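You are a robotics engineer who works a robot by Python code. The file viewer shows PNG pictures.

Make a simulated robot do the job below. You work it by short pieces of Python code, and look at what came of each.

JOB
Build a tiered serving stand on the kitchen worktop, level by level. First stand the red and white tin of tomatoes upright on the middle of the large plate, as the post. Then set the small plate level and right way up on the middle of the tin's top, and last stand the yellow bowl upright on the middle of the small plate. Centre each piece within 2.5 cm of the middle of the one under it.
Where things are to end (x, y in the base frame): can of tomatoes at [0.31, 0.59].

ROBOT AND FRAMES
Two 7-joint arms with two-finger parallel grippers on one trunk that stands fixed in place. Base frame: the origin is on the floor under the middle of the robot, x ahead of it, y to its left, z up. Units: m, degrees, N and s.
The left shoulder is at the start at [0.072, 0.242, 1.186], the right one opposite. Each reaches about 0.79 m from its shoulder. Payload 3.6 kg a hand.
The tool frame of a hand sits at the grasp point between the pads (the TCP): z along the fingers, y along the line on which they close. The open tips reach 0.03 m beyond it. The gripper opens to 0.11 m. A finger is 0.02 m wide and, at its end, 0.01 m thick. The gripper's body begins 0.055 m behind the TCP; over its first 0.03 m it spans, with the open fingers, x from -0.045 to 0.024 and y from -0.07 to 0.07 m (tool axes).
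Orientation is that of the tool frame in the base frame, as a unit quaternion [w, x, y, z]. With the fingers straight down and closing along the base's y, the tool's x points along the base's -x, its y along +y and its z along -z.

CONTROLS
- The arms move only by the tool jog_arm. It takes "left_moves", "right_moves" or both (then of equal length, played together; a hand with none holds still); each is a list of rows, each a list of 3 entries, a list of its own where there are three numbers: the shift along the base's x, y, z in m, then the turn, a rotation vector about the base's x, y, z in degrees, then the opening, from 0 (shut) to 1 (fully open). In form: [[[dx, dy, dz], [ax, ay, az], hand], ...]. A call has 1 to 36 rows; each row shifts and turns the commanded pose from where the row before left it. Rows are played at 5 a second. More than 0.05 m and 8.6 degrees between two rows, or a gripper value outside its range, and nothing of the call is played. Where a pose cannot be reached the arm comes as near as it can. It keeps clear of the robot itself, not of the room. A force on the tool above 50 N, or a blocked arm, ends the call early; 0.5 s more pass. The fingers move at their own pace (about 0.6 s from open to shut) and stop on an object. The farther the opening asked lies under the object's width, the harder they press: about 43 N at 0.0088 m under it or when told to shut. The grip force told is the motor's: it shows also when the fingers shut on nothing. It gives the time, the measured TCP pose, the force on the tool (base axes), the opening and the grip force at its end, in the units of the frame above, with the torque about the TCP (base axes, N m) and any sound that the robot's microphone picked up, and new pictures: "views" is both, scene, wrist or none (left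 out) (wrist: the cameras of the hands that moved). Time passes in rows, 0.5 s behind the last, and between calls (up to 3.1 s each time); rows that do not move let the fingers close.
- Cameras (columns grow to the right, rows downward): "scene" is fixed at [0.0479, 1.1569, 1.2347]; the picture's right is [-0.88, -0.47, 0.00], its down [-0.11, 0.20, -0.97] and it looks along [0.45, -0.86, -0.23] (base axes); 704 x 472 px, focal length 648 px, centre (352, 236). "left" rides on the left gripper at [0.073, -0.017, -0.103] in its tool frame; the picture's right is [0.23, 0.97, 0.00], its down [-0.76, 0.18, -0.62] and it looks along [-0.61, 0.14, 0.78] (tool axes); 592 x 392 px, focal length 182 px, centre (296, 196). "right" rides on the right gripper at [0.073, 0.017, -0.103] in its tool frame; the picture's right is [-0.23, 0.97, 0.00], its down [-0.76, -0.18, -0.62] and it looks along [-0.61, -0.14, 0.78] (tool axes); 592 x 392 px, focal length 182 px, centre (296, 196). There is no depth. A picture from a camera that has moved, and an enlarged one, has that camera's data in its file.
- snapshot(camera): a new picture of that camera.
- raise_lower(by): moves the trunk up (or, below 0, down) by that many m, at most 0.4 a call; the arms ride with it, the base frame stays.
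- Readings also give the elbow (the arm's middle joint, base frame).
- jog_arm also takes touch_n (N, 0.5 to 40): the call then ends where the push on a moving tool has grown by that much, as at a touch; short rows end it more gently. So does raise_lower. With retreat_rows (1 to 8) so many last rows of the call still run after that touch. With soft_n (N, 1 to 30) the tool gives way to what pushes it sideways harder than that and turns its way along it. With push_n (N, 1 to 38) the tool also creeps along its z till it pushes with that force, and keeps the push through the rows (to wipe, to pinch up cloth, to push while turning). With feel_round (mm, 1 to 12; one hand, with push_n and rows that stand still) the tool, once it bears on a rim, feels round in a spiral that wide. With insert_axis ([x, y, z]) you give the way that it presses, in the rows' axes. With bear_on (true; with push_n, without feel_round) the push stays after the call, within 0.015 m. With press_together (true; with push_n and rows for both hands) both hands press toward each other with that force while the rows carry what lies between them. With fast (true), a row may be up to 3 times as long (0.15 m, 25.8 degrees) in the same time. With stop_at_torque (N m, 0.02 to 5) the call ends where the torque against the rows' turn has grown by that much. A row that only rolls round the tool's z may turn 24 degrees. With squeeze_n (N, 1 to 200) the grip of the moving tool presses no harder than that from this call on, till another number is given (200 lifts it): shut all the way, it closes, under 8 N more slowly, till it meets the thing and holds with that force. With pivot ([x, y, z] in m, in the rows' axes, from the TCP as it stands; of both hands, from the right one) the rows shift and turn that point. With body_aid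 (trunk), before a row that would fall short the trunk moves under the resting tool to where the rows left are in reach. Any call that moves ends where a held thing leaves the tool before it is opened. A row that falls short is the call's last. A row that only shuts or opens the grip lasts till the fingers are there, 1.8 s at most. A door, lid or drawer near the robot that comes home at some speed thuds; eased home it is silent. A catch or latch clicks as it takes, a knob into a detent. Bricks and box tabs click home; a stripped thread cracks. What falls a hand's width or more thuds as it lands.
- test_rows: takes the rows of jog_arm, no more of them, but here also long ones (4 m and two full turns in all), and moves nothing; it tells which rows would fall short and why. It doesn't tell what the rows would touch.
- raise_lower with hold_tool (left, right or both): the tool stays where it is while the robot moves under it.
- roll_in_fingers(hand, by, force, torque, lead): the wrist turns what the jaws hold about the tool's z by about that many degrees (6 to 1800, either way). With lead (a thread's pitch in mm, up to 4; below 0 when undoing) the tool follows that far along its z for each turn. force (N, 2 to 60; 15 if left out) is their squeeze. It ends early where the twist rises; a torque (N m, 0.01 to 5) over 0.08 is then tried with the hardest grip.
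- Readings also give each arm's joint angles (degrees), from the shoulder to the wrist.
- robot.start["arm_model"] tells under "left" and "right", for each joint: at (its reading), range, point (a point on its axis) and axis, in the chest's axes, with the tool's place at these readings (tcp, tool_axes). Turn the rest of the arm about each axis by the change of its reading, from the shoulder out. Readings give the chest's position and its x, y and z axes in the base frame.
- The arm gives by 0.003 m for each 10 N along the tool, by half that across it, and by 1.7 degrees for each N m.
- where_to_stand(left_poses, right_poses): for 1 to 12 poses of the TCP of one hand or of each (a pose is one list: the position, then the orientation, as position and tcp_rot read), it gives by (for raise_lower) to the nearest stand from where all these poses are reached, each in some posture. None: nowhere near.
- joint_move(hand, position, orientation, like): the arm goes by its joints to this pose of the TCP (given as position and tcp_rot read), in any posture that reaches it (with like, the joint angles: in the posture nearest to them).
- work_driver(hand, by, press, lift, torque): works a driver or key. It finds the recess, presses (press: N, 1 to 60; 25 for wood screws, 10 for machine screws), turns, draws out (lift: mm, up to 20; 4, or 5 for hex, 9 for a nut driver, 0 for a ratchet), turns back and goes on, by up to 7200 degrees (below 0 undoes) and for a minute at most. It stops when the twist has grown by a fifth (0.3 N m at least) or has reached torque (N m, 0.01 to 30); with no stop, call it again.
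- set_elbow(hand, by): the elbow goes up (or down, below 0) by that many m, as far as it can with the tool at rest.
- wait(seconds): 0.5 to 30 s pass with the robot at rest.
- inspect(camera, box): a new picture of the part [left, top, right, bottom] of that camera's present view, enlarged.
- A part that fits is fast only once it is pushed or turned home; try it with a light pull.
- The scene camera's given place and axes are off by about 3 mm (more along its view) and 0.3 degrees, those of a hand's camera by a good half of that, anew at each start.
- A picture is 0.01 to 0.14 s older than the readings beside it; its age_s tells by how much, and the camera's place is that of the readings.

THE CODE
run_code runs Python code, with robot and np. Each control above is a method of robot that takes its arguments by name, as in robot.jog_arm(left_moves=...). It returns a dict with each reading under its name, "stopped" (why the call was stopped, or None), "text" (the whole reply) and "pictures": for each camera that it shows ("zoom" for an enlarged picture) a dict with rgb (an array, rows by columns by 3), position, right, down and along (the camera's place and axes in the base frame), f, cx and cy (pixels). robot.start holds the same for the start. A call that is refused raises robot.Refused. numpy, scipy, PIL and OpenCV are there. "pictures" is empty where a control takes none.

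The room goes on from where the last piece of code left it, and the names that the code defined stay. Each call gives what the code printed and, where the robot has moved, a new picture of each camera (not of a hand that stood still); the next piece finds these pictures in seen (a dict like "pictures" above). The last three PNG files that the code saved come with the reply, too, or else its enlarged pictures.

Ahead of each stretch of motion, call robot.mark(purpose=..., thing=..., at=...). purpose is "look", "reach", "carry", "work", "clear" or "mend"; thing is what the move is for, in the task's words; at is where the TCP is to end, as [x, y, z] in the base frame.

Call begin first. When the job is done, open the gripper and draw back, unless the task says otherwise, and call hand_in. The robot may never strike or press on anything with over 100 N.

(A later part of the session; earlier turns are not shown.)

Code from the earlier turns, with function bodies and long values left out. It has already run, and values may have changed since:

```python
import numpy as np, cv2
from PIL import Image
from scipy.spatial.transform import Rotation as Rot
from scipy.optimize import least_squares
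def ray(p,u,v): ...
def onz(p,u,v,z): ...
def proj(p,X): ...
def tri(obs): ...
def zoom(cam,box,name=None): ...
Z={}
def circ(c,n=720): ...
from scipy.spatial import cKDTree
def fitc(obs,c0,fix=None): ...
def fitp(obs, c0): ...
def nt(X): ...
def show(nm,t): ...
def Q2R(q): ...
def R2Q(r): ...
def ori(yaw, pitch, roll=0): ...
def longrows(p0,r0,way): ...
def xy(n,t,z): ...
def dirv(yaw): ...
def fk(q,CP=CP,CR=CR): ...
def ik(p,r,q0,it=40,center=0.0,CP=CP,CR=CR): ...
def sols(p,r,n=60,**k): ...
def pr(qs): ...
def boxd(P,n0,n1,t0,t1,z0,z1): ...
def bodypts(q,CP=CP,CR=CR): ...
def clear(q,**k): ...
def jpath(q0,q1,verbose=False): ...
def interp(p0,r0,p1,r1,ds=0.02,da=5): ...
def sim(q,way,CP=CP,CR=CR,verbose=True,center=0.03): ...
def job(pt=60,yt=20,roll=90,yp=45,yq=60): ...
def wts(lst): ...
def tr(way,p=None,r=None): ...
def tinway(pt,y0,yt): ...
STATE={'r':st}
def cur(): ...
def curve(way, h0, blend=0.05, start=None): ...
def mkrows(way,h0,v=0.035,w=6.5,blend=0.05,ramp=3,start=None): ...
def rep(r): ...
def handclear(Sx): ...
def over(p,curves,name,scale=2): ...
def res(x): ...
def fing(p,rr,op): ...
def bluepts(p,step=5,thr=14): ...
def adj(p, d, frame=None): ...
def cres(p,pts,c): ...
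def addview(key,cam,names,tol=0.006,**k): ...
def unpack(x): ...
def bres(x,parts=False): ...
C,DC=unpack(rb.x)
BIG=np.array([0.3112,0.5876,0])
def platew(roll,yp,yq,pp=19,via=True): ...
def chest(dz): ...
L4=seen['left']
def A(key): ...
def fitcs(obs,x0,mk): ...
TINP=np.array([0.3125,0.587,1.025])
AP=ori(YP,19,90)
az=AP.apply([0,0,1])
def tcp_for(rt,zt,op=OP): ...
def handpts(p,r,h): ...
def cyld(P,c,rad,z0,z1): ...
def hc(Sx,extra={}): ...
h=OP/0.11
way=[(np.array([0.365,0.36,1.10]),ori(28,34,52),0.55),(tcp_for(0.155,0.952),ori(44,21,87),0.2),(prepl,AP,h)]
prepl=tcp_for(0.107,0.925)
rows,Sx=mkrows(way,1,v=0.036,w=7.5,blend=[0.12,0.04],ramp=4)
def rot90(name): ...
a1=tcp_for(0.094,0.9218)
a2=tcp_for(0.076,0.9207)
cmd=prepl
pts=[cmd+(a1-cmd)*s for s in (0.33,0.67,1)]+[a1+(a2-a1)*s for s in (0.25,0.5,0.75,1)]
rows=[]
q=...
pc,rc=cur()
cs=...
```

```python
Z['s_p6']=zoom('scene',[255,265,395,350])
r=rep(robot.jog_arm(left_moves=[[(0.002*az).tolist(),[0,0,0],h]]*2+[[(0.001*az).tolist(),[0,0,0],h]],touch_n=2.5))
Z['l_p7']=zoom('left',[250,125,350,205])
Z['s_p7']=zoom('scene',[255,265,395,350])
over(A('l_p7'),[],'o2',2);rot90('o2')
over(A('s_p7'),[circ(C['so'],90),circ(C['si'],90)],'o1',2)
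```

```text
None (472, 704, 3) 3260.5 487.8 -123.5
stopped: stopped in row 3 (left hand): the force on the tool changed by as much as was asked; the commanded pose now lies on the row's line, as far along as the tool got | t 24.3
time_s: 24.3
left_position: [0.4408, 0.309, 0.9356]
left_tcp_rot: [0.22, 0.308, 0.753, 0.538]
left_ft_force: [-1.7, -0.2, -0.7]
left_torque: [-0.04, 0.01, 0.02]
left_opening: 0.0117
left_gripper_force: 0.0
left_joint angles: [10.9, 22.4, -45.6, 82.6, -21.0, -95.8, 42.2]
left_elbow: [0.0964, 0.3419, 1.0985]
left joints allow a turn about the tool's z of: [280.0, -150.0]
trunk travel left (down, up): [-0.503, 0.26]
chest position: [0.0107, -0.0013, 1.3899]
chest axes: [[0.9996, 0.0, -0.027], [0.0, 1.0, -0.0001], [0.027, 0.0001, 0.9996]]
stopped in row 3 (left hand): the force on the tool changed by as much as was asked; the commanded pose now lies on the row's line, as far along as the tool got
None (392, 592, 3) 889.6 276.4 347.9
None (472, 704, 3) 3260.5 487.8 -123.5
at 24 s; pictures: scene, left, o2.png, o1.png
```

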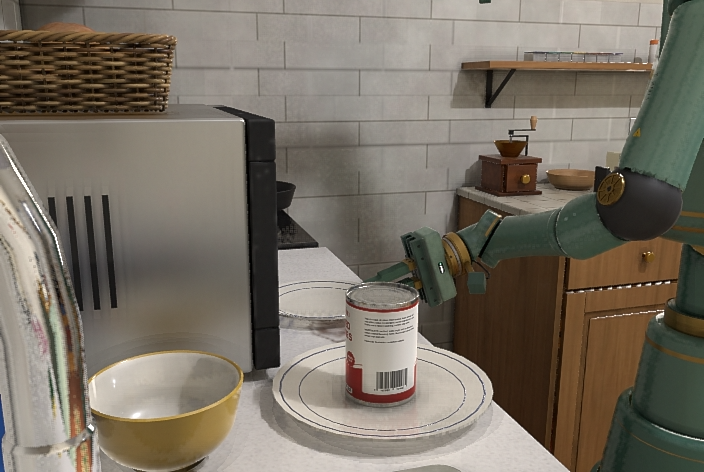

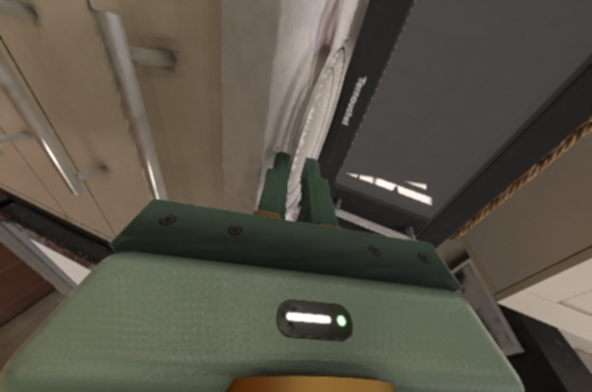

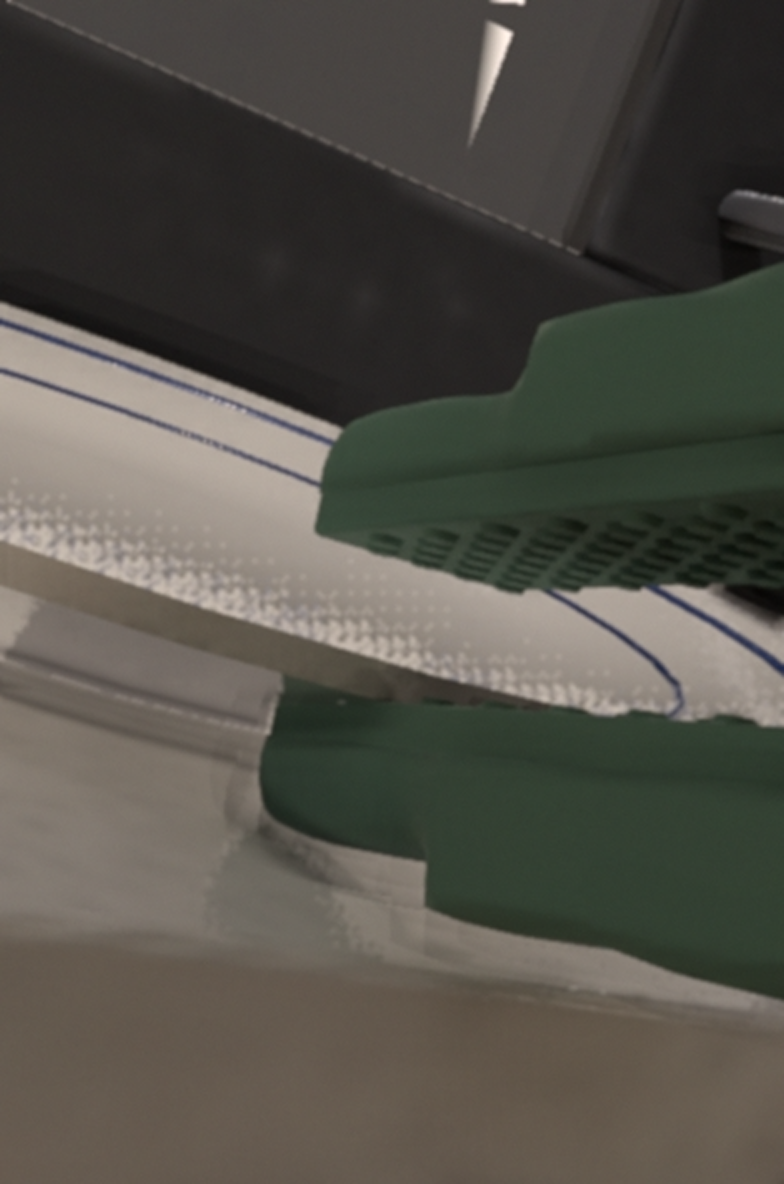

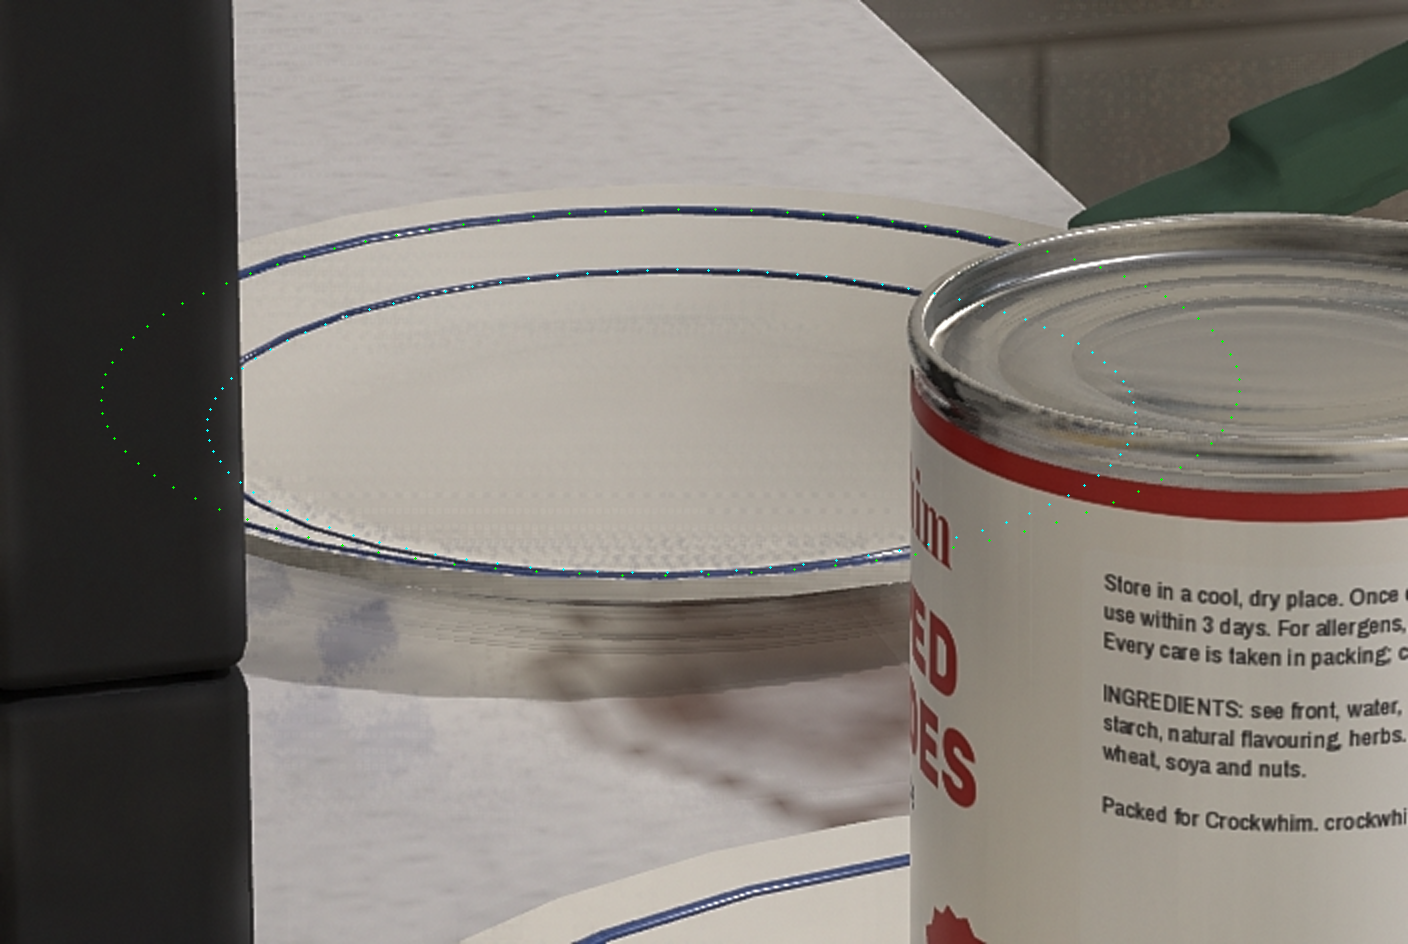

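```python
robot.mark(purpose='carry',thing='small plate',at=(BIG-0.1*dirv(60)+[0,0,1.05]).tolist())
r=rep(robot.jog_arm(left_moves=[[[0,0,0],[0,0,0],0.0],[[-0.0005,-0.0005,0.003],[0,0,0],0.0],[[-0.0015,-0.0015,0.007],[0,0,0],0.0]]))
Z['l_p8']=zoom('left',[225,30,375,230])
Z['s_p8']=zoom('scene',[255,255,395,340])
over(A('l_p8'),[],'o2',2);rot90('o2')
over(A('s_p8'),[],'o1',2)
```

```text
stopped: None | t 25.5
time_s: 25.5
left_position: [0.4379, 0.3063, 0.9464]
left_tcp_rot: [0.219, 0.309, 0.755, 0.536]
left_ft_force: [0.3, 0.0, -2.0]
left_torque: [-0.18, 0.19, -0.02]
left_opening: 0.0034
left_gripper_force: 43.2
left_joint angles: [10.0, 22.8, -44.6, 86.1, -19.9, -97.2, 40.4]
left_elbow: [0.0956, 0.3448, 1.1025]
left joints allow a turn about the tool's z of: [280.0, -160.0]
trunk travel left (down, up): [-0.503, 0.26]
chest position: [0.0108, -0.0011, 1.3899]
chest axes: [[0.9996, 0.0, -0.0271], [0.0, 1.0, -0.0002], [0.0271, 0.0002, 0.9996]]
None (392, 592, 3) 355.8 288.2 325.4
None (472, 704, 3) 3260.5 487.8 -73.3
at 25 s; pictures: scene, left, o2.png, o1.png
```

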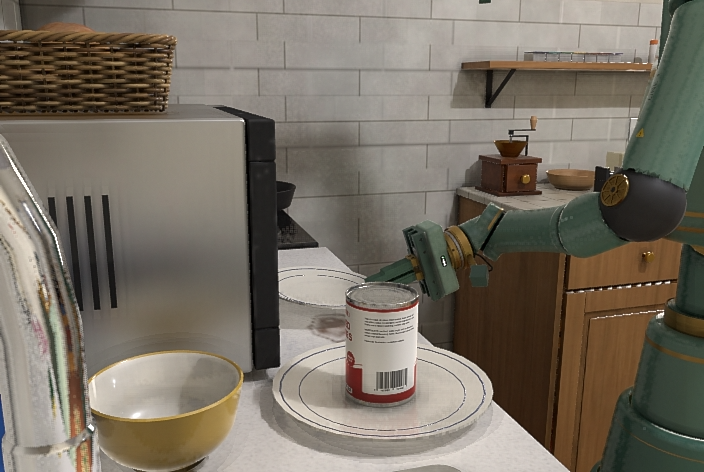

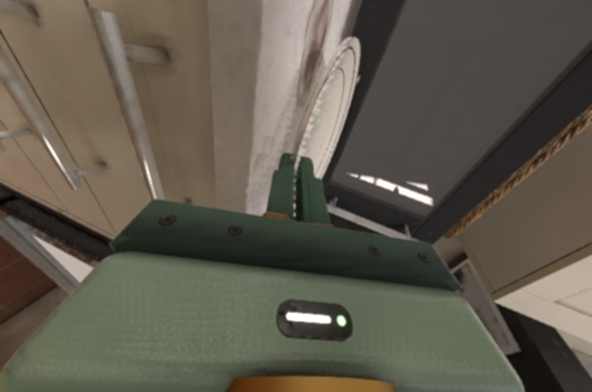

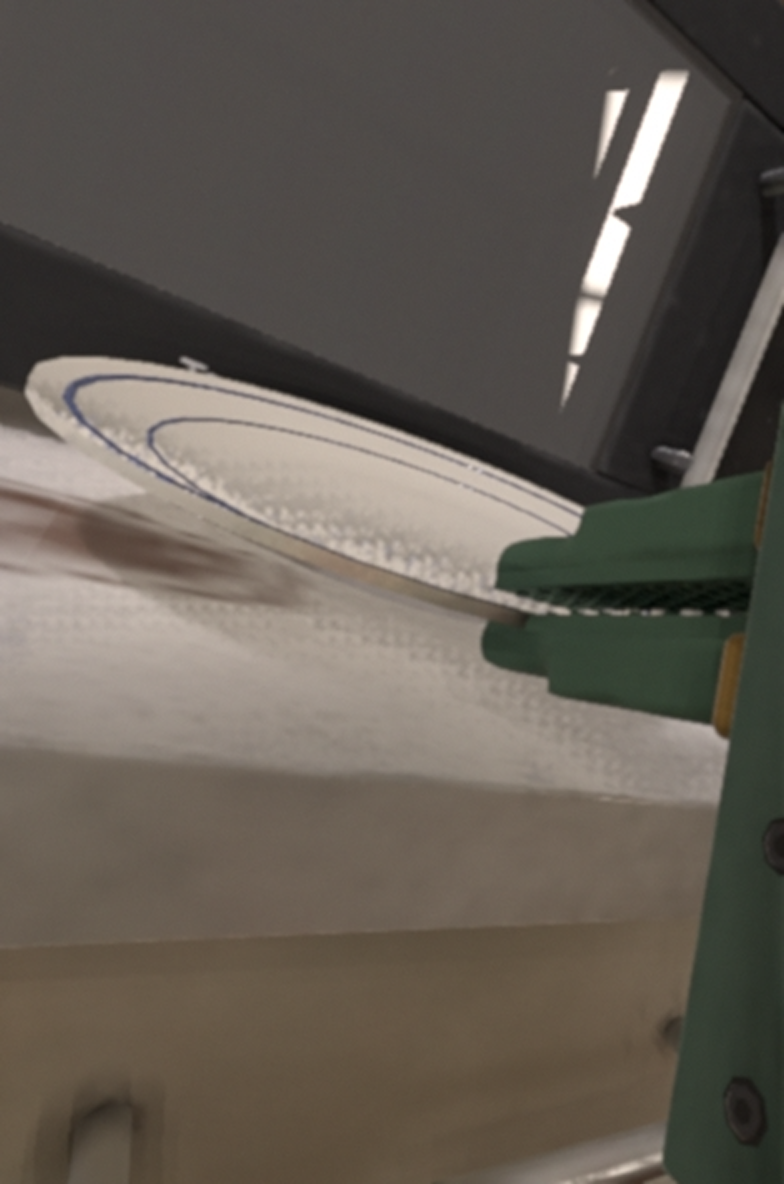

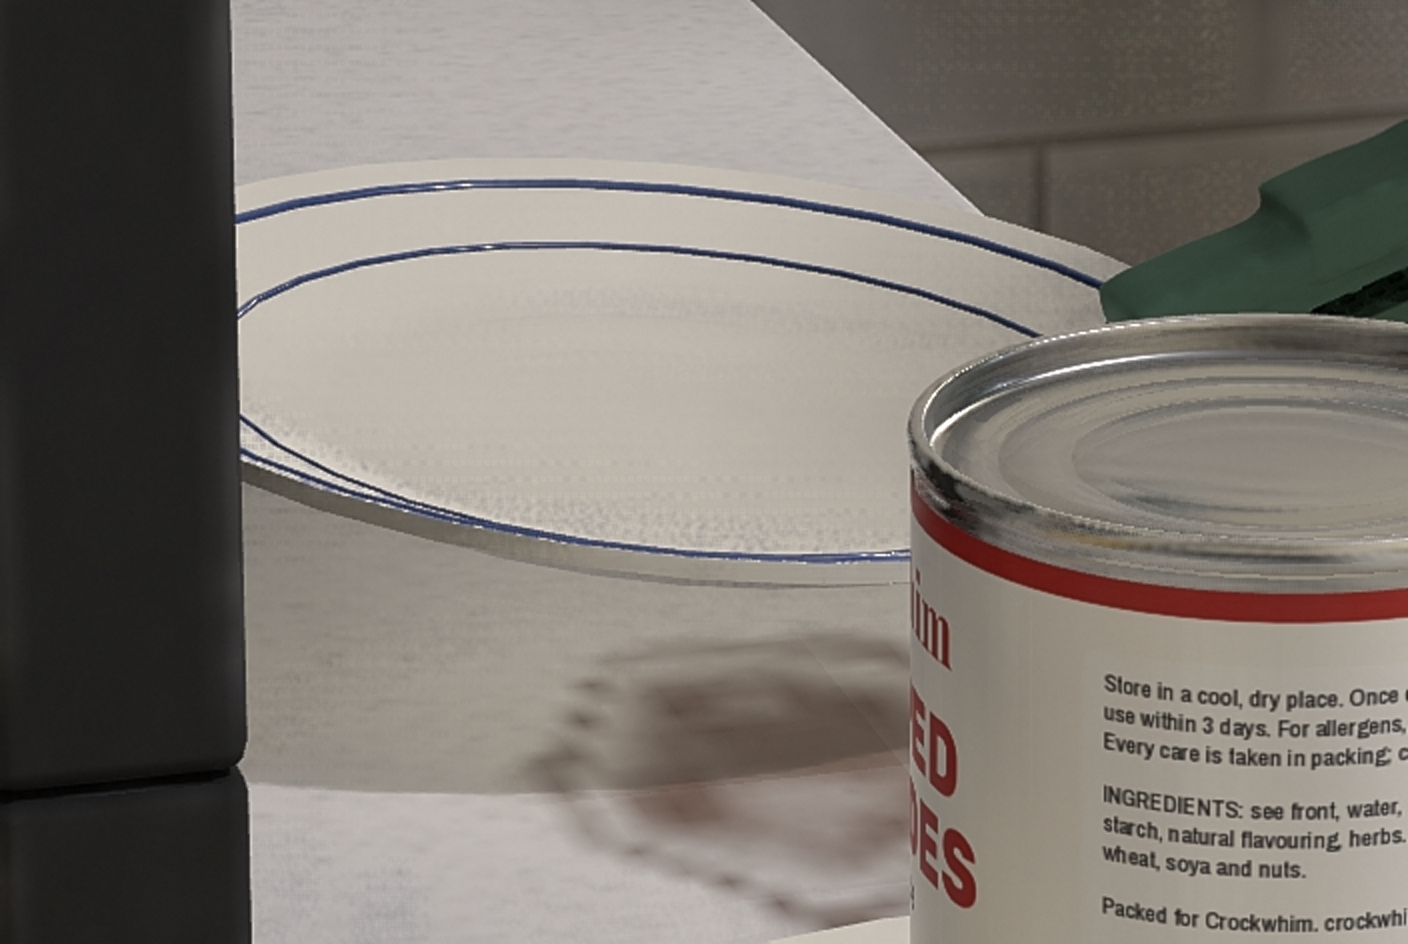

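```python
RINGS=[(0.0831,0.0),(0.0680,-0.0052)]   # radius, height relative to the outer ring
def ring3(x,rad,dz,n=720):
    Rr=Rot.from_rotvec([x[3],x[4],0]);return np.array(x[:3])+Rr.apply(circ([0,0,dz,rad],n))
def fitplate(keys,x0,mask=None,thr=9):
    data=[]
    for k in keys:
        pts=bluepts(Z[k],step=5,thr=thr)
        if mask and k in mask: pts=pts[mask[k](pts)]
        data.append((A(k),pts,{'s':0.3,'l':1.0,'r':1.0}[k[0]]))
    def one(p,pts,x):
        Qs=[proj(p,ring3(x,*rg_,n=720)) for rg_ in RINGS];Q=np.vstack(Qs);T=np.vstack([np.roll(q,-1,0)-np.roll(q,1,0) for q in Qs]);T/=np.linalg.norm(T,axis=1)[:,None]
        d,i=cKDTree(Q).query(pts);dd=pts-Q[i]
        return (dd[:,0]*T[i,1]-dd[:,1]*T[i,0])/p['f']*1000
    x=np.array(x0,float)
    for fs in (8,3,1):
        r=least_squares(lambda x:np.concatenate([one(p,pts,x)/sg for p,pts,sg in data]),x,x_scale=[.001]*3+[.01]*2,loss='cauchy',f_scale=fs);x=r.x
    print([ (len(pts),round(float(np.median(np.abs(one(p,pts,x)))),2)) for p,pts,_ in data],'centre',x[:3].round(4),'tilt deg',np.degrees(x[3:]).round(2))
    return x
w_=np.radians(6)*np.array([0.707,-0.707])
xp=fitplate(['l_p8','s_p8'],[0.507,0.375,0.949,w_[0],w_[1]])
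over(A('l_p8'),[ring3(xp,*g_,n=70) for g_ in RINGS],'o2',2);rot90('o2')
over(A('s_p8'),[ring3(xp,*g_,n=70) for g_ in RINGS],'o1',2)
pc,rc=cur()
PL_c=rc.inv().apply(xp[:3]-pc);PL_n=rc.inv().apply(Rot.from_rotvec([xp[3],xp[4],0]).apply([0,0,1]));print(PL_c,PL_n)
```

```text
[(42, 0.5), (238, 0.04)] centre [0.5064 0.379  0.9449] tilt deg [ 2.16 -5.49]
[0.00211362 0.03154454 0.09473662] [ 0.0423973   0.908009   -0.41679987]
at 25 s; pictures: o2.png, o1.png
```

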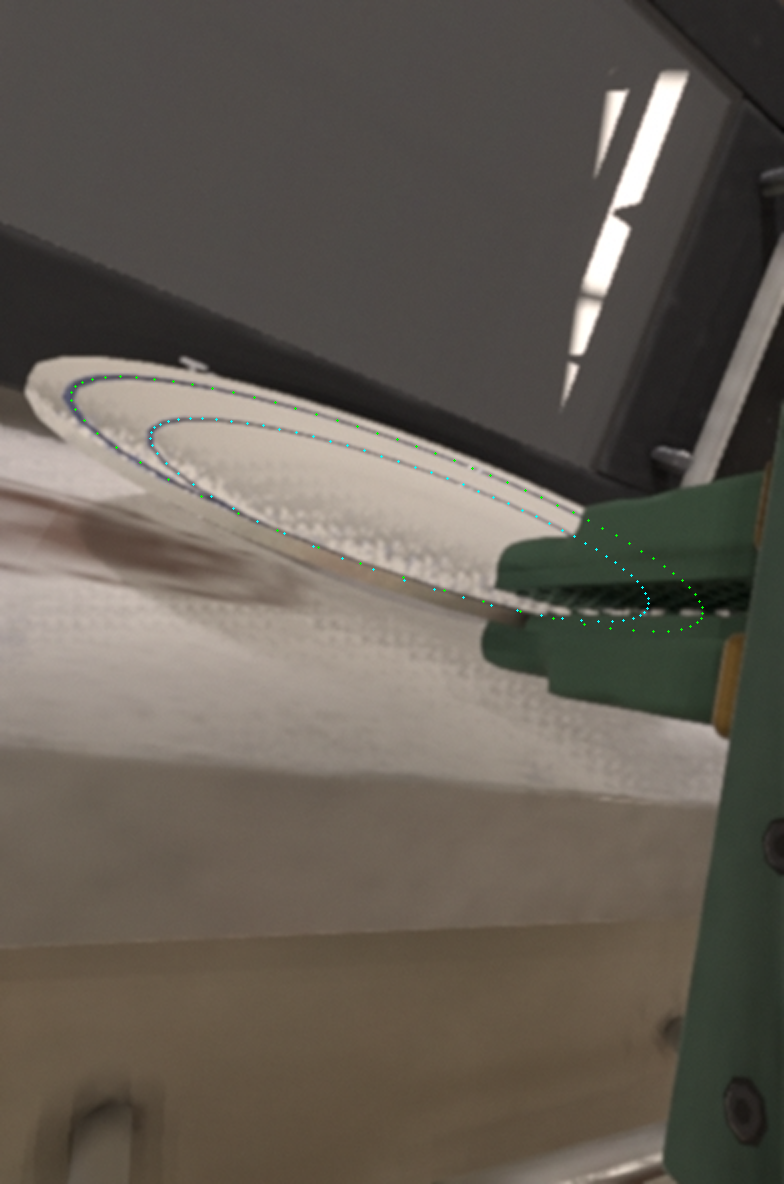

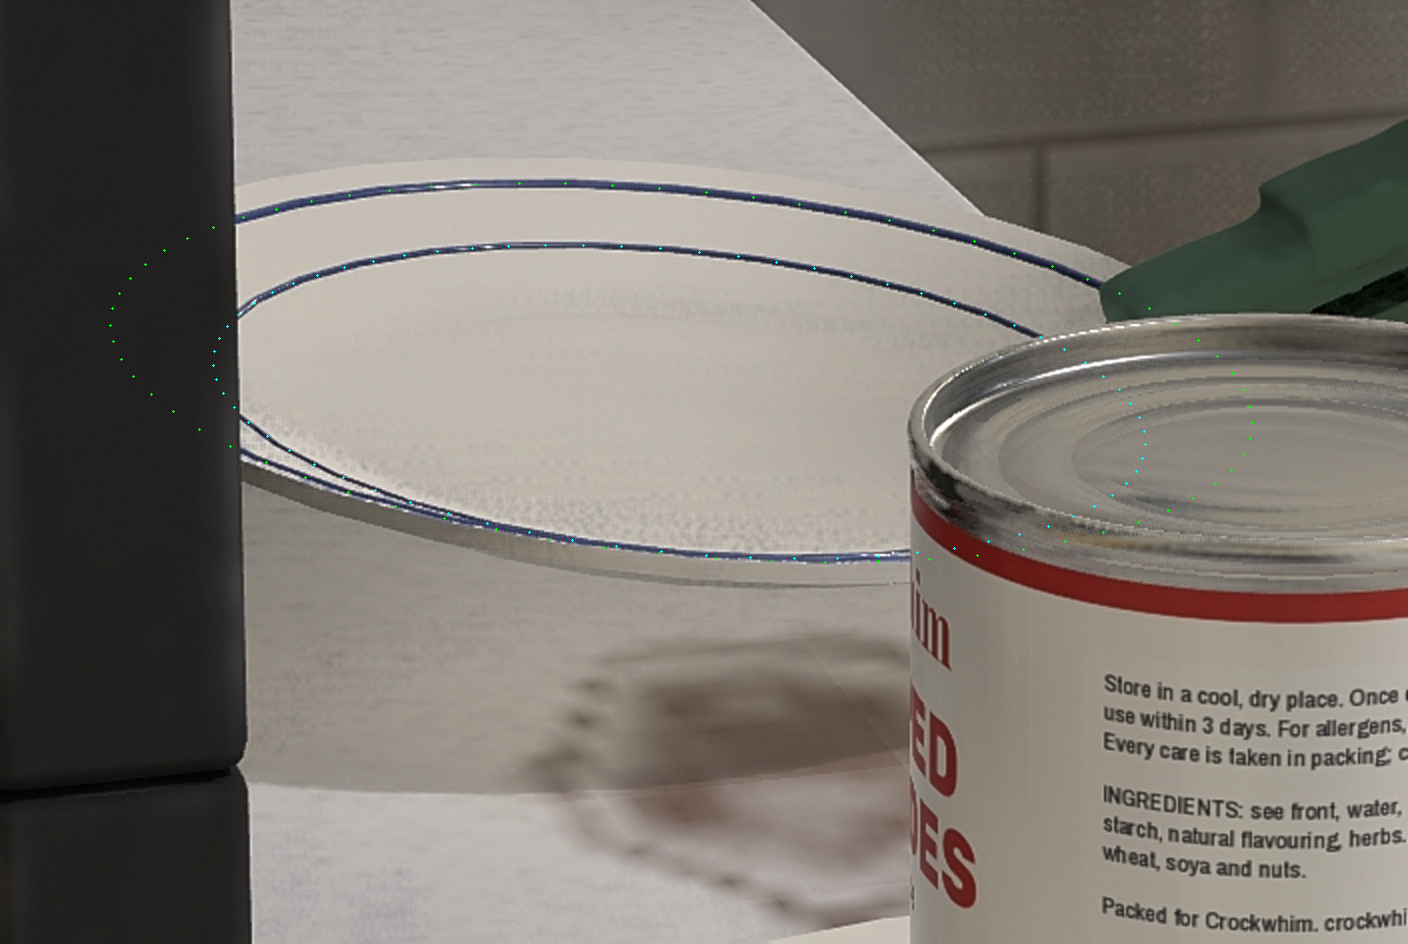

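```python
pc,rc=cur()
def level(rc,nloc):
    n=rc.apply(nloc);ax=np.cross(n,[0,0,1]);return Rot.from_rotvec(ax/np.linalg.norm(ax)*np.arccos(n[2]/np.linalg.norm(n)))*rc
RL=level(rc,PL_n)
def tcp_pl(c,r): return np.array(c)-r.apply(PL_c)
RT=Rot.from_euler('z',3,degrees=True)*RL
half=Rot.from_rotvec((RL*rc.inv()).as_rotvec()*0.6)*rc
way=[(tcp_pl(xy(0.60,-0.07,1.075),half),half,0),(tcp_pl(xy(0.612,0.12,1.078),RT),RT,0),(tcp_pl([TINP[0],TINP[1],1.0607],RT),RT,0)]
rows,Sx=mkrows(way,0,v=0.026,w=4,blend=[0.07,0.05],ramp=3)
Pp=np.vstack([p+r.apply(PL_c)+np.vstack([circ([0,0,0.002,0.0905],36),circ([0,0,-0.016,0.055],24)]) for p,r,_ in Sx])
print(len(rows),hc(Sx),'plate: mw',boxd(Pp,0.728,1.1,-0.37,0.122,0.9,1.21).min().round(3),'handle',boxd(Pp,0.68,0.73,-0.235,-0.215,0.96,1.17).min().round(3),'tin',cyld(Pp,TINP,0.038,0.91,1.025).min().round(3))
t=robot.test_rows(left_moves=rows+[[[0,0,-0.022],[0,0,0],0],[(-0.05*RT.apply([0,0,1])).tolist(),[0,0,0],0.2]])['text'];print(t)
if t.startswith('every'):
    robot.mark(purpose='carry',thing='small plate',at=tcp_pl([TINP[0],TINP[1],1.0407],RT).tolist())
    r=rep(robot.jog_arm(left_moves=rows))
    print(way[-1][0])
```

```text
18 {'mw': 0.168, 'handle': 0.167, 'top': 0.023, 'tin': 0.046, 'big': 0.12} plate: mw 0.013 handle 0.048 tin 0.024
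every row is in reach
stopped: None | t 29.5
time_s: 29.5
left_position: [0.2507, 0.5107, 1.0697]
left_tcp_rot: [0.178, 0.312, 0.78, 0.513]
left_ft_force: [0.0, -0.2, -2.2]
left_torque: [-0.21, 0.13, -0.02]
left_opening: 0.0034
left_gripper_force: 42.8
left_joint angles: [-55.7, 61.3, 6.7, 132.1, -3.2, -91.8, 45.0]
left_elbow: [-0.0774, 0.5148, 1.2878]
left joints allow a turn about the tool's z of: [250.0, -190.0]
trunk travel left (down, up): [-0.503, 0.26]
chest position: [0.0108, -0.0008, 1.3901]
chest axes: [[0.9996, 0.0, -0.0271], [0.0, 1.0, -0.0004], [0.0271, 0.0004, 0.9996]]
[0.24851091 0.51107699 1.07145387]
at 29 s; pictures: scene, left
```

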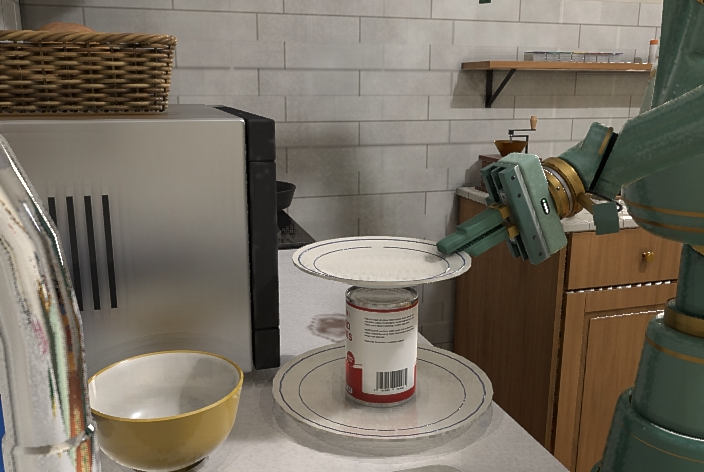

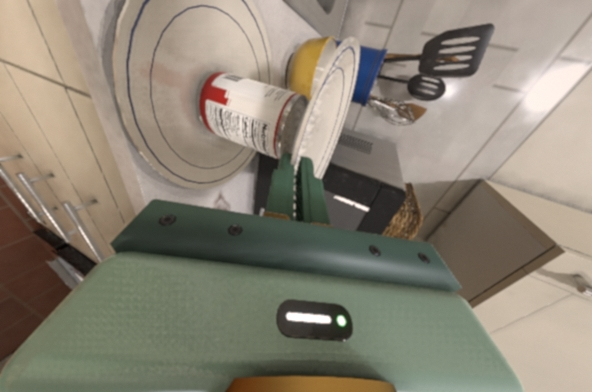

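```python
pc,rc=cur();L9=seen['left']
Z['l_p9']=zoom('left',[225,30,375,230]);Z['s_p9']=zoom('scene',[280,215,490,345]);Z['l_t9']=zoom('left',[185,50,335,175])
c_pred=pc+rc.apply(PL_c);print('pred',c_pred,rc.apply(PL_n))
near=lambda k:(lambda pts:cKDTree(np.vstack([proj(A(k),ring3(np.r_[c_pred,0,0],*g_)) for g_ in RINGS])).query(pts)[0]<12)
xp=fitplate(['l_p9','s_p9'],np.r_[c_pred,0,0],mask={k:near(k) for k in('l_p9','s_p9')})
tinc=[circ([TINP[0],TINP[1],1.025,0.0375],50),circ([TINP[0],TINP[1],0.9146,0.0375],50)]
over(A('s_p9'),[ring3(xp,*g_,n=70) for g_ in RINGS]+tinc,'o1',2)
over(A('l_t9'),[ring3(xp,*g_,n=70) for g_ in RINGS]+tinc,'o2',2)
Z['l_pot9']=zoom('left',[280,10,510,140],'l_pot9')
```

```text
None (392, 592, 3) 355.8 288.2 325.4
None (472, 704, 3) 2173.7 241.4 88.5
None (392, 592, 3) 569.3 408.9 457.9
pred [0.31531721 0.58618186 1.05961746] [-0.0045204  -0.00502727  0.99997715]
[(54, 0.95), (277, 0.11)] centre [0.3148 0.5854 1.0612] tilt deg [0.31 0.02]
l_pot9 (392, 592, 3) 467.3 41.2 504.5
at 29 s; pictures: o1.png, o2.png, l_pot9.png
```

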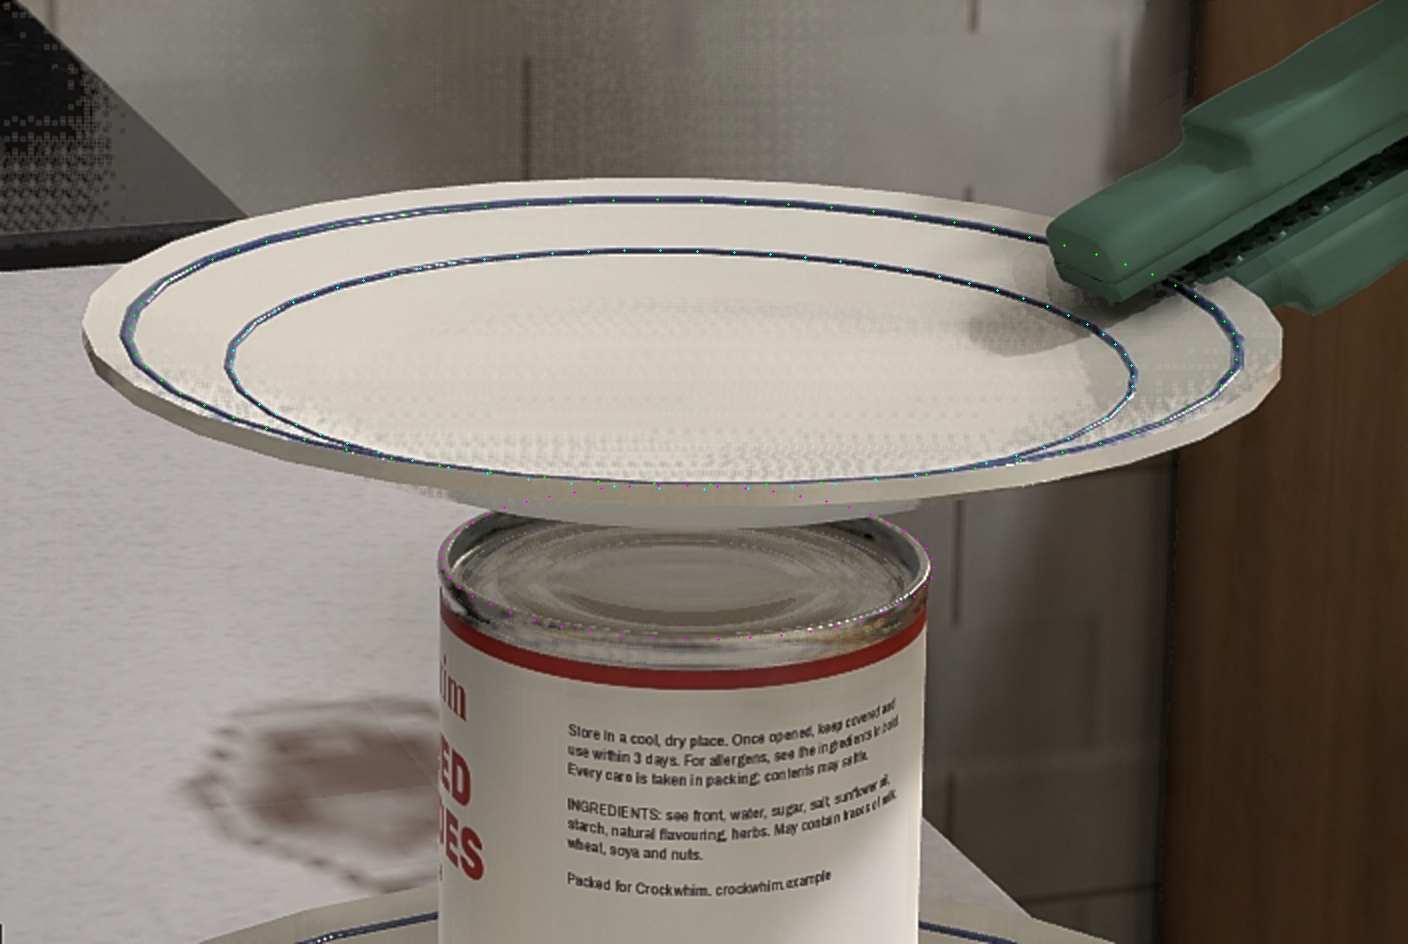

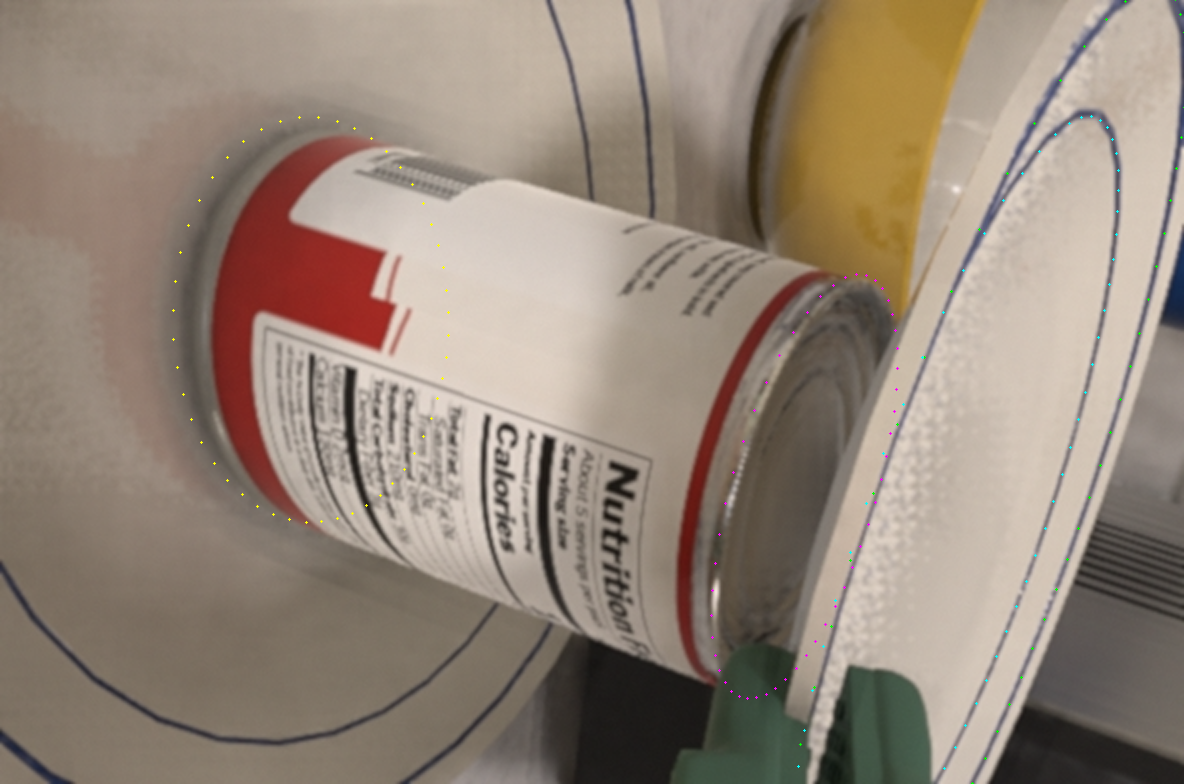

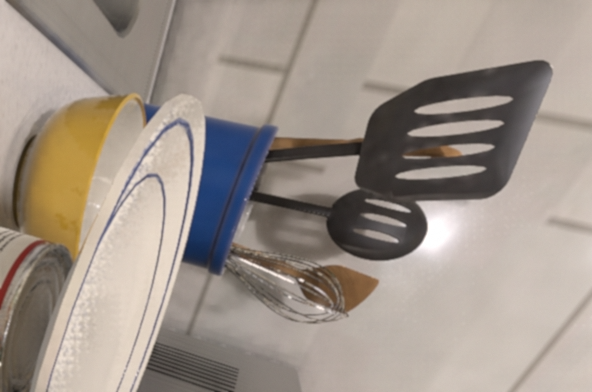

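```python
rows=[[[-0.0008,0.0005,-0.006],[0,0,0],0]]*2+[[[0,0,-0.004],[0,0,0],0]]+[[[0,0,-0.0015],[0,0,0],0]]*7
r=rep(robot.jog_arm(left_moves=rows,touch_n=2.5))
pc,rc=cur()
Z['l_p10']=zoom('left',[225,30,375,230]);Z['s_p10']=zoom('scene',[280,225,490,355])
c_pred=pc+rc.apply(PL_c);print('pred',c_pred)
xp=fitplate(['l_p10','s_p10'],np.r_[c_pred,0,0],mask={k:near(k) for k in('l_p10','s_p10')})
over(A('s_p10'),[ring3(xp,*g_,n=70) for g_ in RINGS]+tinc,'o1',2)
```

```text
stopped: stopped in row 8 (left hand): the force on the tool changed by as much as was asked; the commanded pose now lies on the row's line, as far along as the tool got | t 31.6
time_s: 31.6
left_position: [0.2461, 0.5124, 1.049]
left_tcp_rot: [0.178, 0.312, 0.779, 0.514]
left_ft_force: [-0.5, 0.6, -0.3]
left_torque: [-0.14, 0.05, 0.03]
left_opening: 0.0034
left_gripper_force: 42.9
left_joint angles: [-52.4, 60.9, 1.4, 128.6, -6.3, -90.8, 47.1]
left_elbow: [-0.0759, 0.5148, 1.2778]
left joints allow a turn about the tool's z of: [250.0, -190.0]
trunk travel left (down, up): [-0.503, 0.26]
chest position: [0.0106, -0.0011, 1.3897]
chest axes: [[0.9996, 0.0, -0.027], [0.0, 1.0, -0.0002], [0.027, 0.0002, 0.9996]]
stopped in row 8 (left hand): the force on the tool changed by as much as was asked; the commanded pose now lies on the row's line, as far along as the tool got
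None (392, 592, 3) 355.8 288.2 325.4
None (472, 704, 3) 2173.7 241.4 55.0
pred [0.31074718 0.58789028 1.03917592]
[(47, 1.53), (301, 0.08)] centre [0.3108 0.5865 1.0413] tilt deg [ 0.44 -0.23]
at 32 s; pictures: scene, left, o1.png
```

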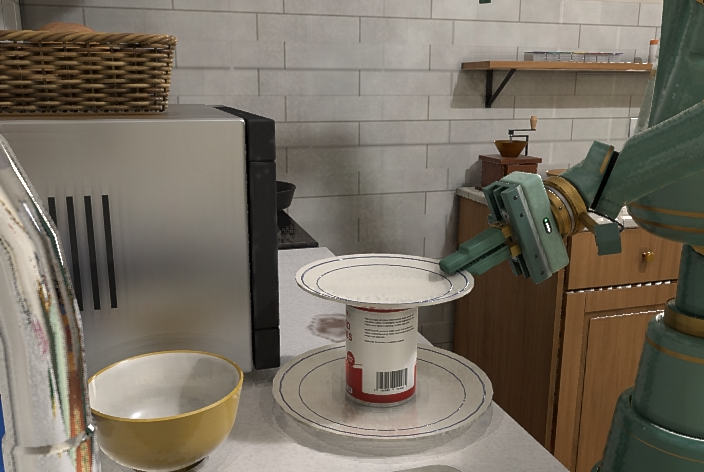

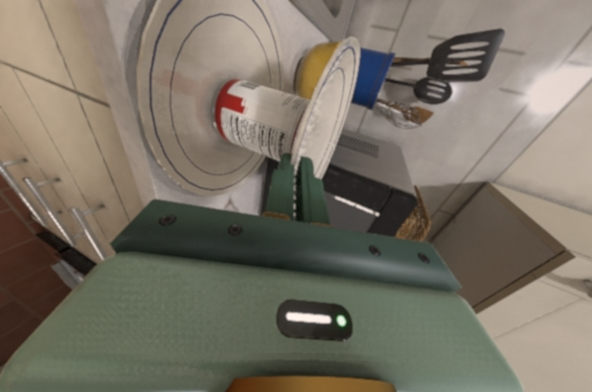

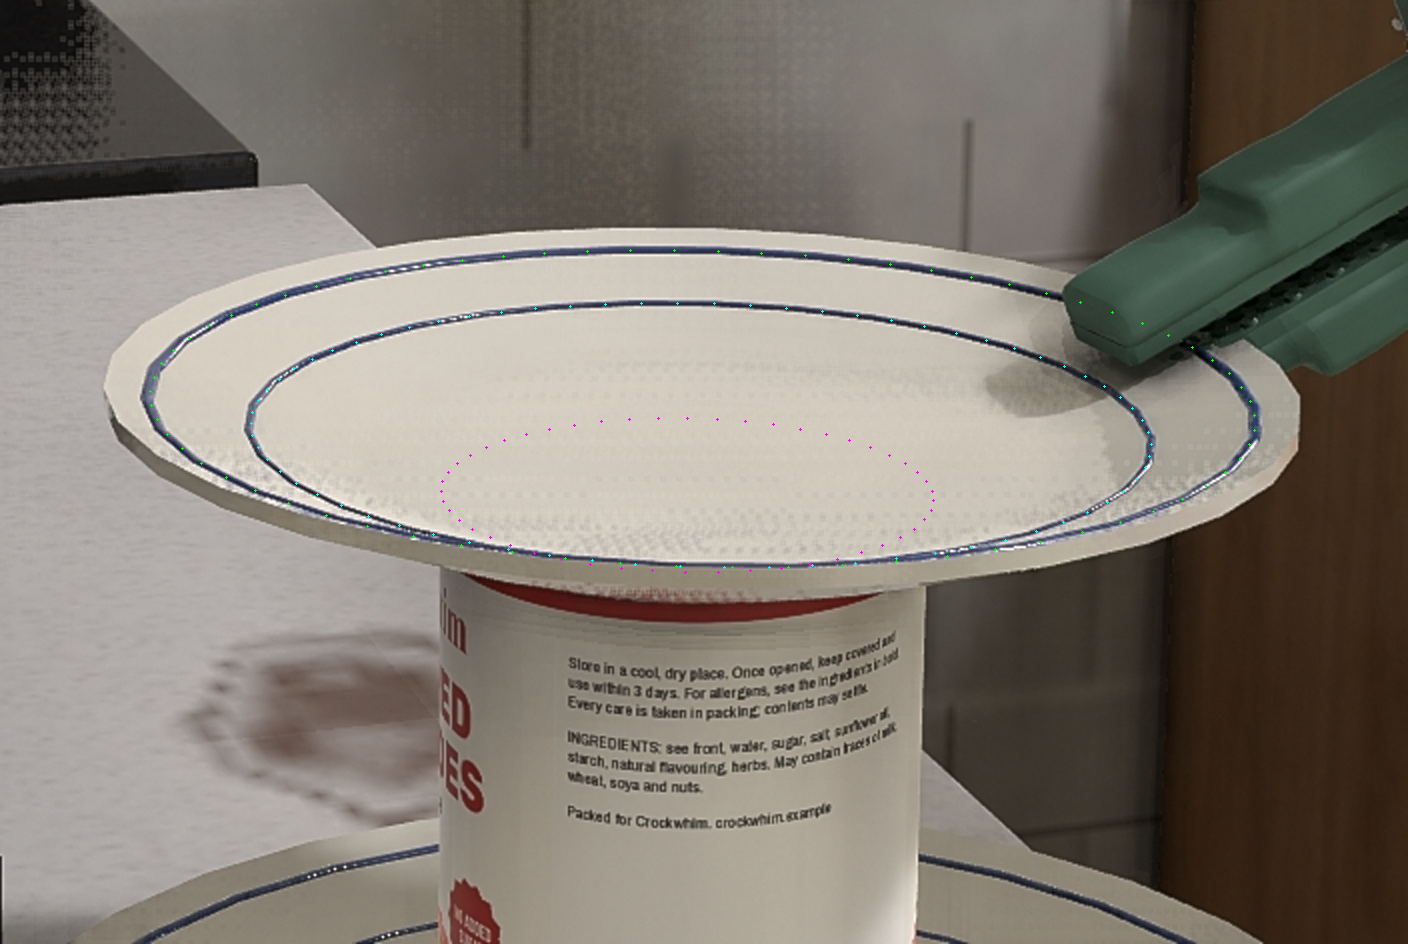

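```python
BW=np.array([0.4311,0.7781])
def envelope(p,pts,zs):
    D=[]
    for u,v in pts:
        D.append([np.linalg.norm(onz(p,u,v,z)[:2]-BW) for z in zs])
    return np.min(D,0)
zs=np.arange(0.915,0.981,0.005)
print(zs.round(3))
print(envelope(A('l_bowl2'),np.array([(803,420),(795,375),(789,345),(782,315),(772,272),(762,247),(750,228),(735,207),(720,192),(690,168),(655,150)])/2,zs).round(4))
print(envelope(A('s_bowl'),[(601,172),(596,200),(589,235),(581,272),(572,305),(562,333),(545,360),(525,382),(500,403),(478,418)],zs).round(4))
print(envelope(A('s_bowl'),[(108,385),(120,402),(140,420),(170,440),(200,455)],zs).round(4))
print(envelope(A('l_bowl4'),[(132,160),(140,135),(150,112),(165,87),(185,67)],zs).round(4))
print(envelope(A('l_bowl4'),[(358,120),(352,100),(345,80),(333,62),(318,48)],zs).round(4))
print('foot',np.linalg.norm(onz(A('l_bowl2'),520/2,109/2,0.91)[:2]-BW),np.linalg.norm(onz(A('l_bowl2'),630/2,128/2,0.91)[:2]-BW),np.linalg.norm(onz(A('l_bowl2'),400/2,130/2,0.91)[:2]-BW))
L4a=adj(L4,DC['l'])
show('spatula tip A',tri([(A('l_pot9'),548,63),(L4a,465,247)]))
show('spatula tip B',tri([(A('l_pot9'),500,195),(L4a,433,249)]))
show('spatula neck',tri([(A('l_pot9'),360,149),(L4a,425,199)]))
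pot=[(178,362),(195,345),(230,336),(270,335),(310,343),(335,358)]
pot9=[(277,128),(262,175),(243,220),(222,273)]
for z in (1.05,1.06,1.07,1.08):
    print(z,[nt(onz(A('l_bowl4'),u,v,z))[:2].tolist() for u,v in [(178,362),(260,352),(335,366)]],[nt(onz(A('l_pot9'),u,v,z))[:2].tolist() for u,v in [(277,128),(248,190),(222,273)]])
```

```text
[0.915 0.92  0.925 0.93  0.935 0.94  0.945 0.95  0.955 0.96  0.965 0.97
 0.975 0.98 ]
[0.038  0.0449 0.0498 0.0537 0.0566 0.0593 0.0608 0.0622 0.0631 0.0639
 0.0653 0.0674 0.0675 0.0694]
[0.0383 0.0432 0.0489 0.0543 0.0577 0.0593 0.061  0.0622 0.0634 0.0645
 0.0656 0.0668 0.0675 0.0693]
[0.0399 0.0438 0.0489 0.0534 0.0567 0.0589 0.0621 0.0663 0.0714 0.0772
 0.0836 0.0904 0.0976 0.1051]
[0.0446 0.0473 0.0504 0.0537 0.0573 0.0598 0.061  0.0628 0.0639 0.0648
 0.0663 0.0666 0.0671 0.0681]
[0.0441 0.0462 0.0487 0.0516 0.0546 0.057  0.0591 0.0609 0.062  0.0632
 0.0649 0.0656 0.0668 0.0687]
foot 0.03421569736020424 0.034358042987377664 0.03408546518888238
spatula tip A [0.3939 0.933  1.2195] n,t,z [0.9383 0.3812 1.2195] [array([ 0.1, -0.1]), array([-0., -0.])]
spatula tip B [0.4016 0.8478 1.2275] n,t,z [0.8835 0.3155 1.2275] [array([ 19.4, -18.1]), array([-8. , -3.6])]
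spatula neck [0.4497 0.9064 1.1378] n,t,z [0.9589 0.3229 1.1378] [array([-0.4,  0.6]), array([0.3, 0. ])]
1.05 [[1.0435, 0.2079], [1.009, 0.2784], [1.0441, 0.3402]] [[1.3396, 0.3803], [1.2378, 0.2981], [1.3975, 0.1865]]
1.06 [[1.0127, 0.2106], [0.9802, 0.277], [1.0132, 0.3351]] [[1.161, 0.3546], [1.0793, 0.2886], [1.2075, 0.199]]
1.07 [[0.9818, 0.2134], [0.9514, 0.2755], [0.9823, 0.3301]] [[0.9824, 0.3288], [0.9208, 0.2791], [1.0175, 0.2115]]
1.08 [[0.951, 0.2161], [0.9226, 0.2741], [0.9514, 0.325]] [[0.8039, 0.303], [0.7623, 0.2695], [0.8275, 0.224]]
at 32 s; pictures: none, as the robot has not moved
```

```python
PLC=np.array([0.3108,0.5865,1.0413])
def bowlgrasp(psi,beta,ov=0.026):
    r=ori(psi,79,90)*Rot.from_euler('y',beta,degrees=True)
    zc=0.980-ov/2*np.cos(np.radians(beta))
    pc_=np.r_[BW,0]-(0.0678-0.0015-(0.98-zc)*0.195)*dirv(psi)+[0,0,zc]
    return pc_-(0.03-ov/2)*r.apply([0,0,1]),r
POT=xy(0.99,0.272,0)
def dense(p,r,h):
    P=handpts(p,r,h)
    Ls=[[x,y,z] for x in np.linspace(-0.045,0.024,5) for y in np.linspace(-0.07,0.07,9) for z in(-0.055,-0.085,-0.115)]
    return np.vstack([P,p+r.apply(np.array(Ls))])
def hc2(Sx):
    P=np.vstack([dense(*s) for s in Sx])
    d=dict(mw=boxd(P,0.728,1.1,-0.37,0.122,0.9,1.21).min(),plate=cyld(P,PLC,0.091,1.025,1.044).min(),pot=cyld(P,POT,0.063,0.91,1.07).min(),uten=boxd(P,0.905,1.1,0.18,0.39,1.07,1.24).min(),top=boxd(P,0.524,1.2,-0.45,1.0,0,0.910).min())
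    return {k:round(float(v),3) for k,v in d.items()}
CPn=np.array(STATE['r']['chest position']);CRn=np.array(STATE['r']['chest axes']).T
SH=fk(STATE['r']['left_joint angles'],CPn,CRn)[2][1];print(SH)
for psi in (-15,0,15,30):
    for beta in (0,10,20,30):
        p,r=bowlgrasp(psi,beta);w=p-0.19*r.apply([0,0,1])
        print(psi,beta,p.round(3),'wrist',w.round(3),'d now',np.linalg.norm(w-SH).round(3),'d low',np.linalg.norm(w-[0.072,0.242,1.186]).round(3),hc2([(p,r,0.25)]),wts([(p,r)]))
```

```text
[0.02998628 0.24040004 1.38933452]
-15 0 [0.366 0.795 0.984] wrist [0.331 0.805 1.17 ] d now 0.676 d low 0.62 {'mw': 0.108, 'plate': 0.08, 'pot': 0.056, 'uten': 0.007, 'top': 0.04} by: None
-15 10 [0.366 0.793 0.984] wrist [0.323 0.77  1.167] d now 0.644 d low 0.585 {'mw': 0.101, 'plate': 0.065, 'pot': 0.068, 'uten': 0.026, 'top': 0.038} by: None
-15 20 [0.365 0.79  0.983] wrist [0.315 0.736 1.159] d now 0.616 d low 0.551 {'mw': 0.093, 'plate': 0.048, 'pot': 0.08, 'uten': 0.046, 'top': 0.038} by: -0.3
-15 30 [0.364 0.787 0.983] wrist [0.309 0.704 1.145] d now 0.594 d low 0.521 {'mw': 0.082, 'plate': 0.026, 'pot': 0.079, 'uten': 0.067, 'top': 0.038} by: -0.3
0 0 [0.364 0.778 0.984] wrist [0.328 0.778 1.17 ] d now 0.653 d low 0.594 {'mw': 0.098, 'plate': 0.056, 'pot': 0.061, 'uten': 0.039, 'top': 0.04} by: None
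0 10 [0.364 0.775 0.984] wrist [0.328 0.742 1.167] d now 0.625 d low 0.562 {'mw': 0.088, 'plate': 0.039, 'pot': 0.071, 'uten': 0.051, 'top': 0.038} by: -0.3
0 20 [0.364 0.772 0.983] wrist [0.33  0.707 1.159] d now 0.601 d low 0.533 {'mw': 0.073, 'plate': 0.024, 'pot': 0.082, 'uten': 0.06, 'top': 0.038} by: -0.3
0 30 [0.364 0.77  0.983] wrist [0.333 0.675 1.145] d now 0.583 d low 0.507 {'mw': 0.058, 'plate': 0.002, 'pot': 0.09, 'uten': 0.069, 'top': 0.038} by: -0.3
15 0 [0.366 0.761 0.984] wrist [0.331 0.751 1.17 ] d now 0.632 d low 0.572 {'mw': 0.089, 'plate': 0.02, 'pot': 0.068, 'uten': 0.049, 'top': 0.04} by: -0.3
15 10 [0.367 0.758 0.984] wrist [0.341 0.717 1.167] d now 0.611 d low 0.546 {'mw': 0.074, 'plate': 0.002, 'pot': 0.075, 'uten': 0.055, 'top': 0.038} by: -0.3
15 20 [0.368 0.755 0.983] wrist [0.352 0.684 1.159] d now 0.594 d low 0.523 {'mw': 0.052, 'plate': 0.0, 'pot': 0.083, 'uten': 0.061, 'top': 0.038} by: -0.3
15 30 [0.369 0.753 0.983] wrist [0.363 0.653 1.145] d now 0.584 d low 0.505 {'mw': 0.02, 'plate': 0.0, 'pot': 0.092, 'uten': 0.068, 'top': 0.038} by: -0.3
30 0 [0.373 0.745 0.984] wrist [0.342 0.726 1.17 ] d now 0.618 d low 0.555 {'mw': 0.082, 'plate': 0.001, 'pot': 0.074, 'uten': 0.056, 'top': 0.04} by: -0.3
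30 10 [0.375 0.742 0.984] wrist [0.36  0.696 1.167] d now 0.605 d low 0.538 {'mw': 0.058, 'plate': 0.001, 'pot': 0.079, 'uten': 0.058, 'top': 0.038} by: -0.3
30 20 [0.376 0.74  0.983] wrist [0.379 0.666 1.159] d now 0.597 d low 0.524 {'mw': 0.021, 'plate': 0.0, 'pot': 0.084, 'uten': 0.062, 'top': 0.038} by: -0.3
30 30 [0.377 0.737 0.983] wrist [0.398 0.639 1.145] d now 0.595 d low 0.515 {'mw': 0.0, 'plate': 0.0, 'pot': 0.09, 'uten': 0.065, 'top': 0.038} by: -0.3
at 32 s; pictures: scene
```

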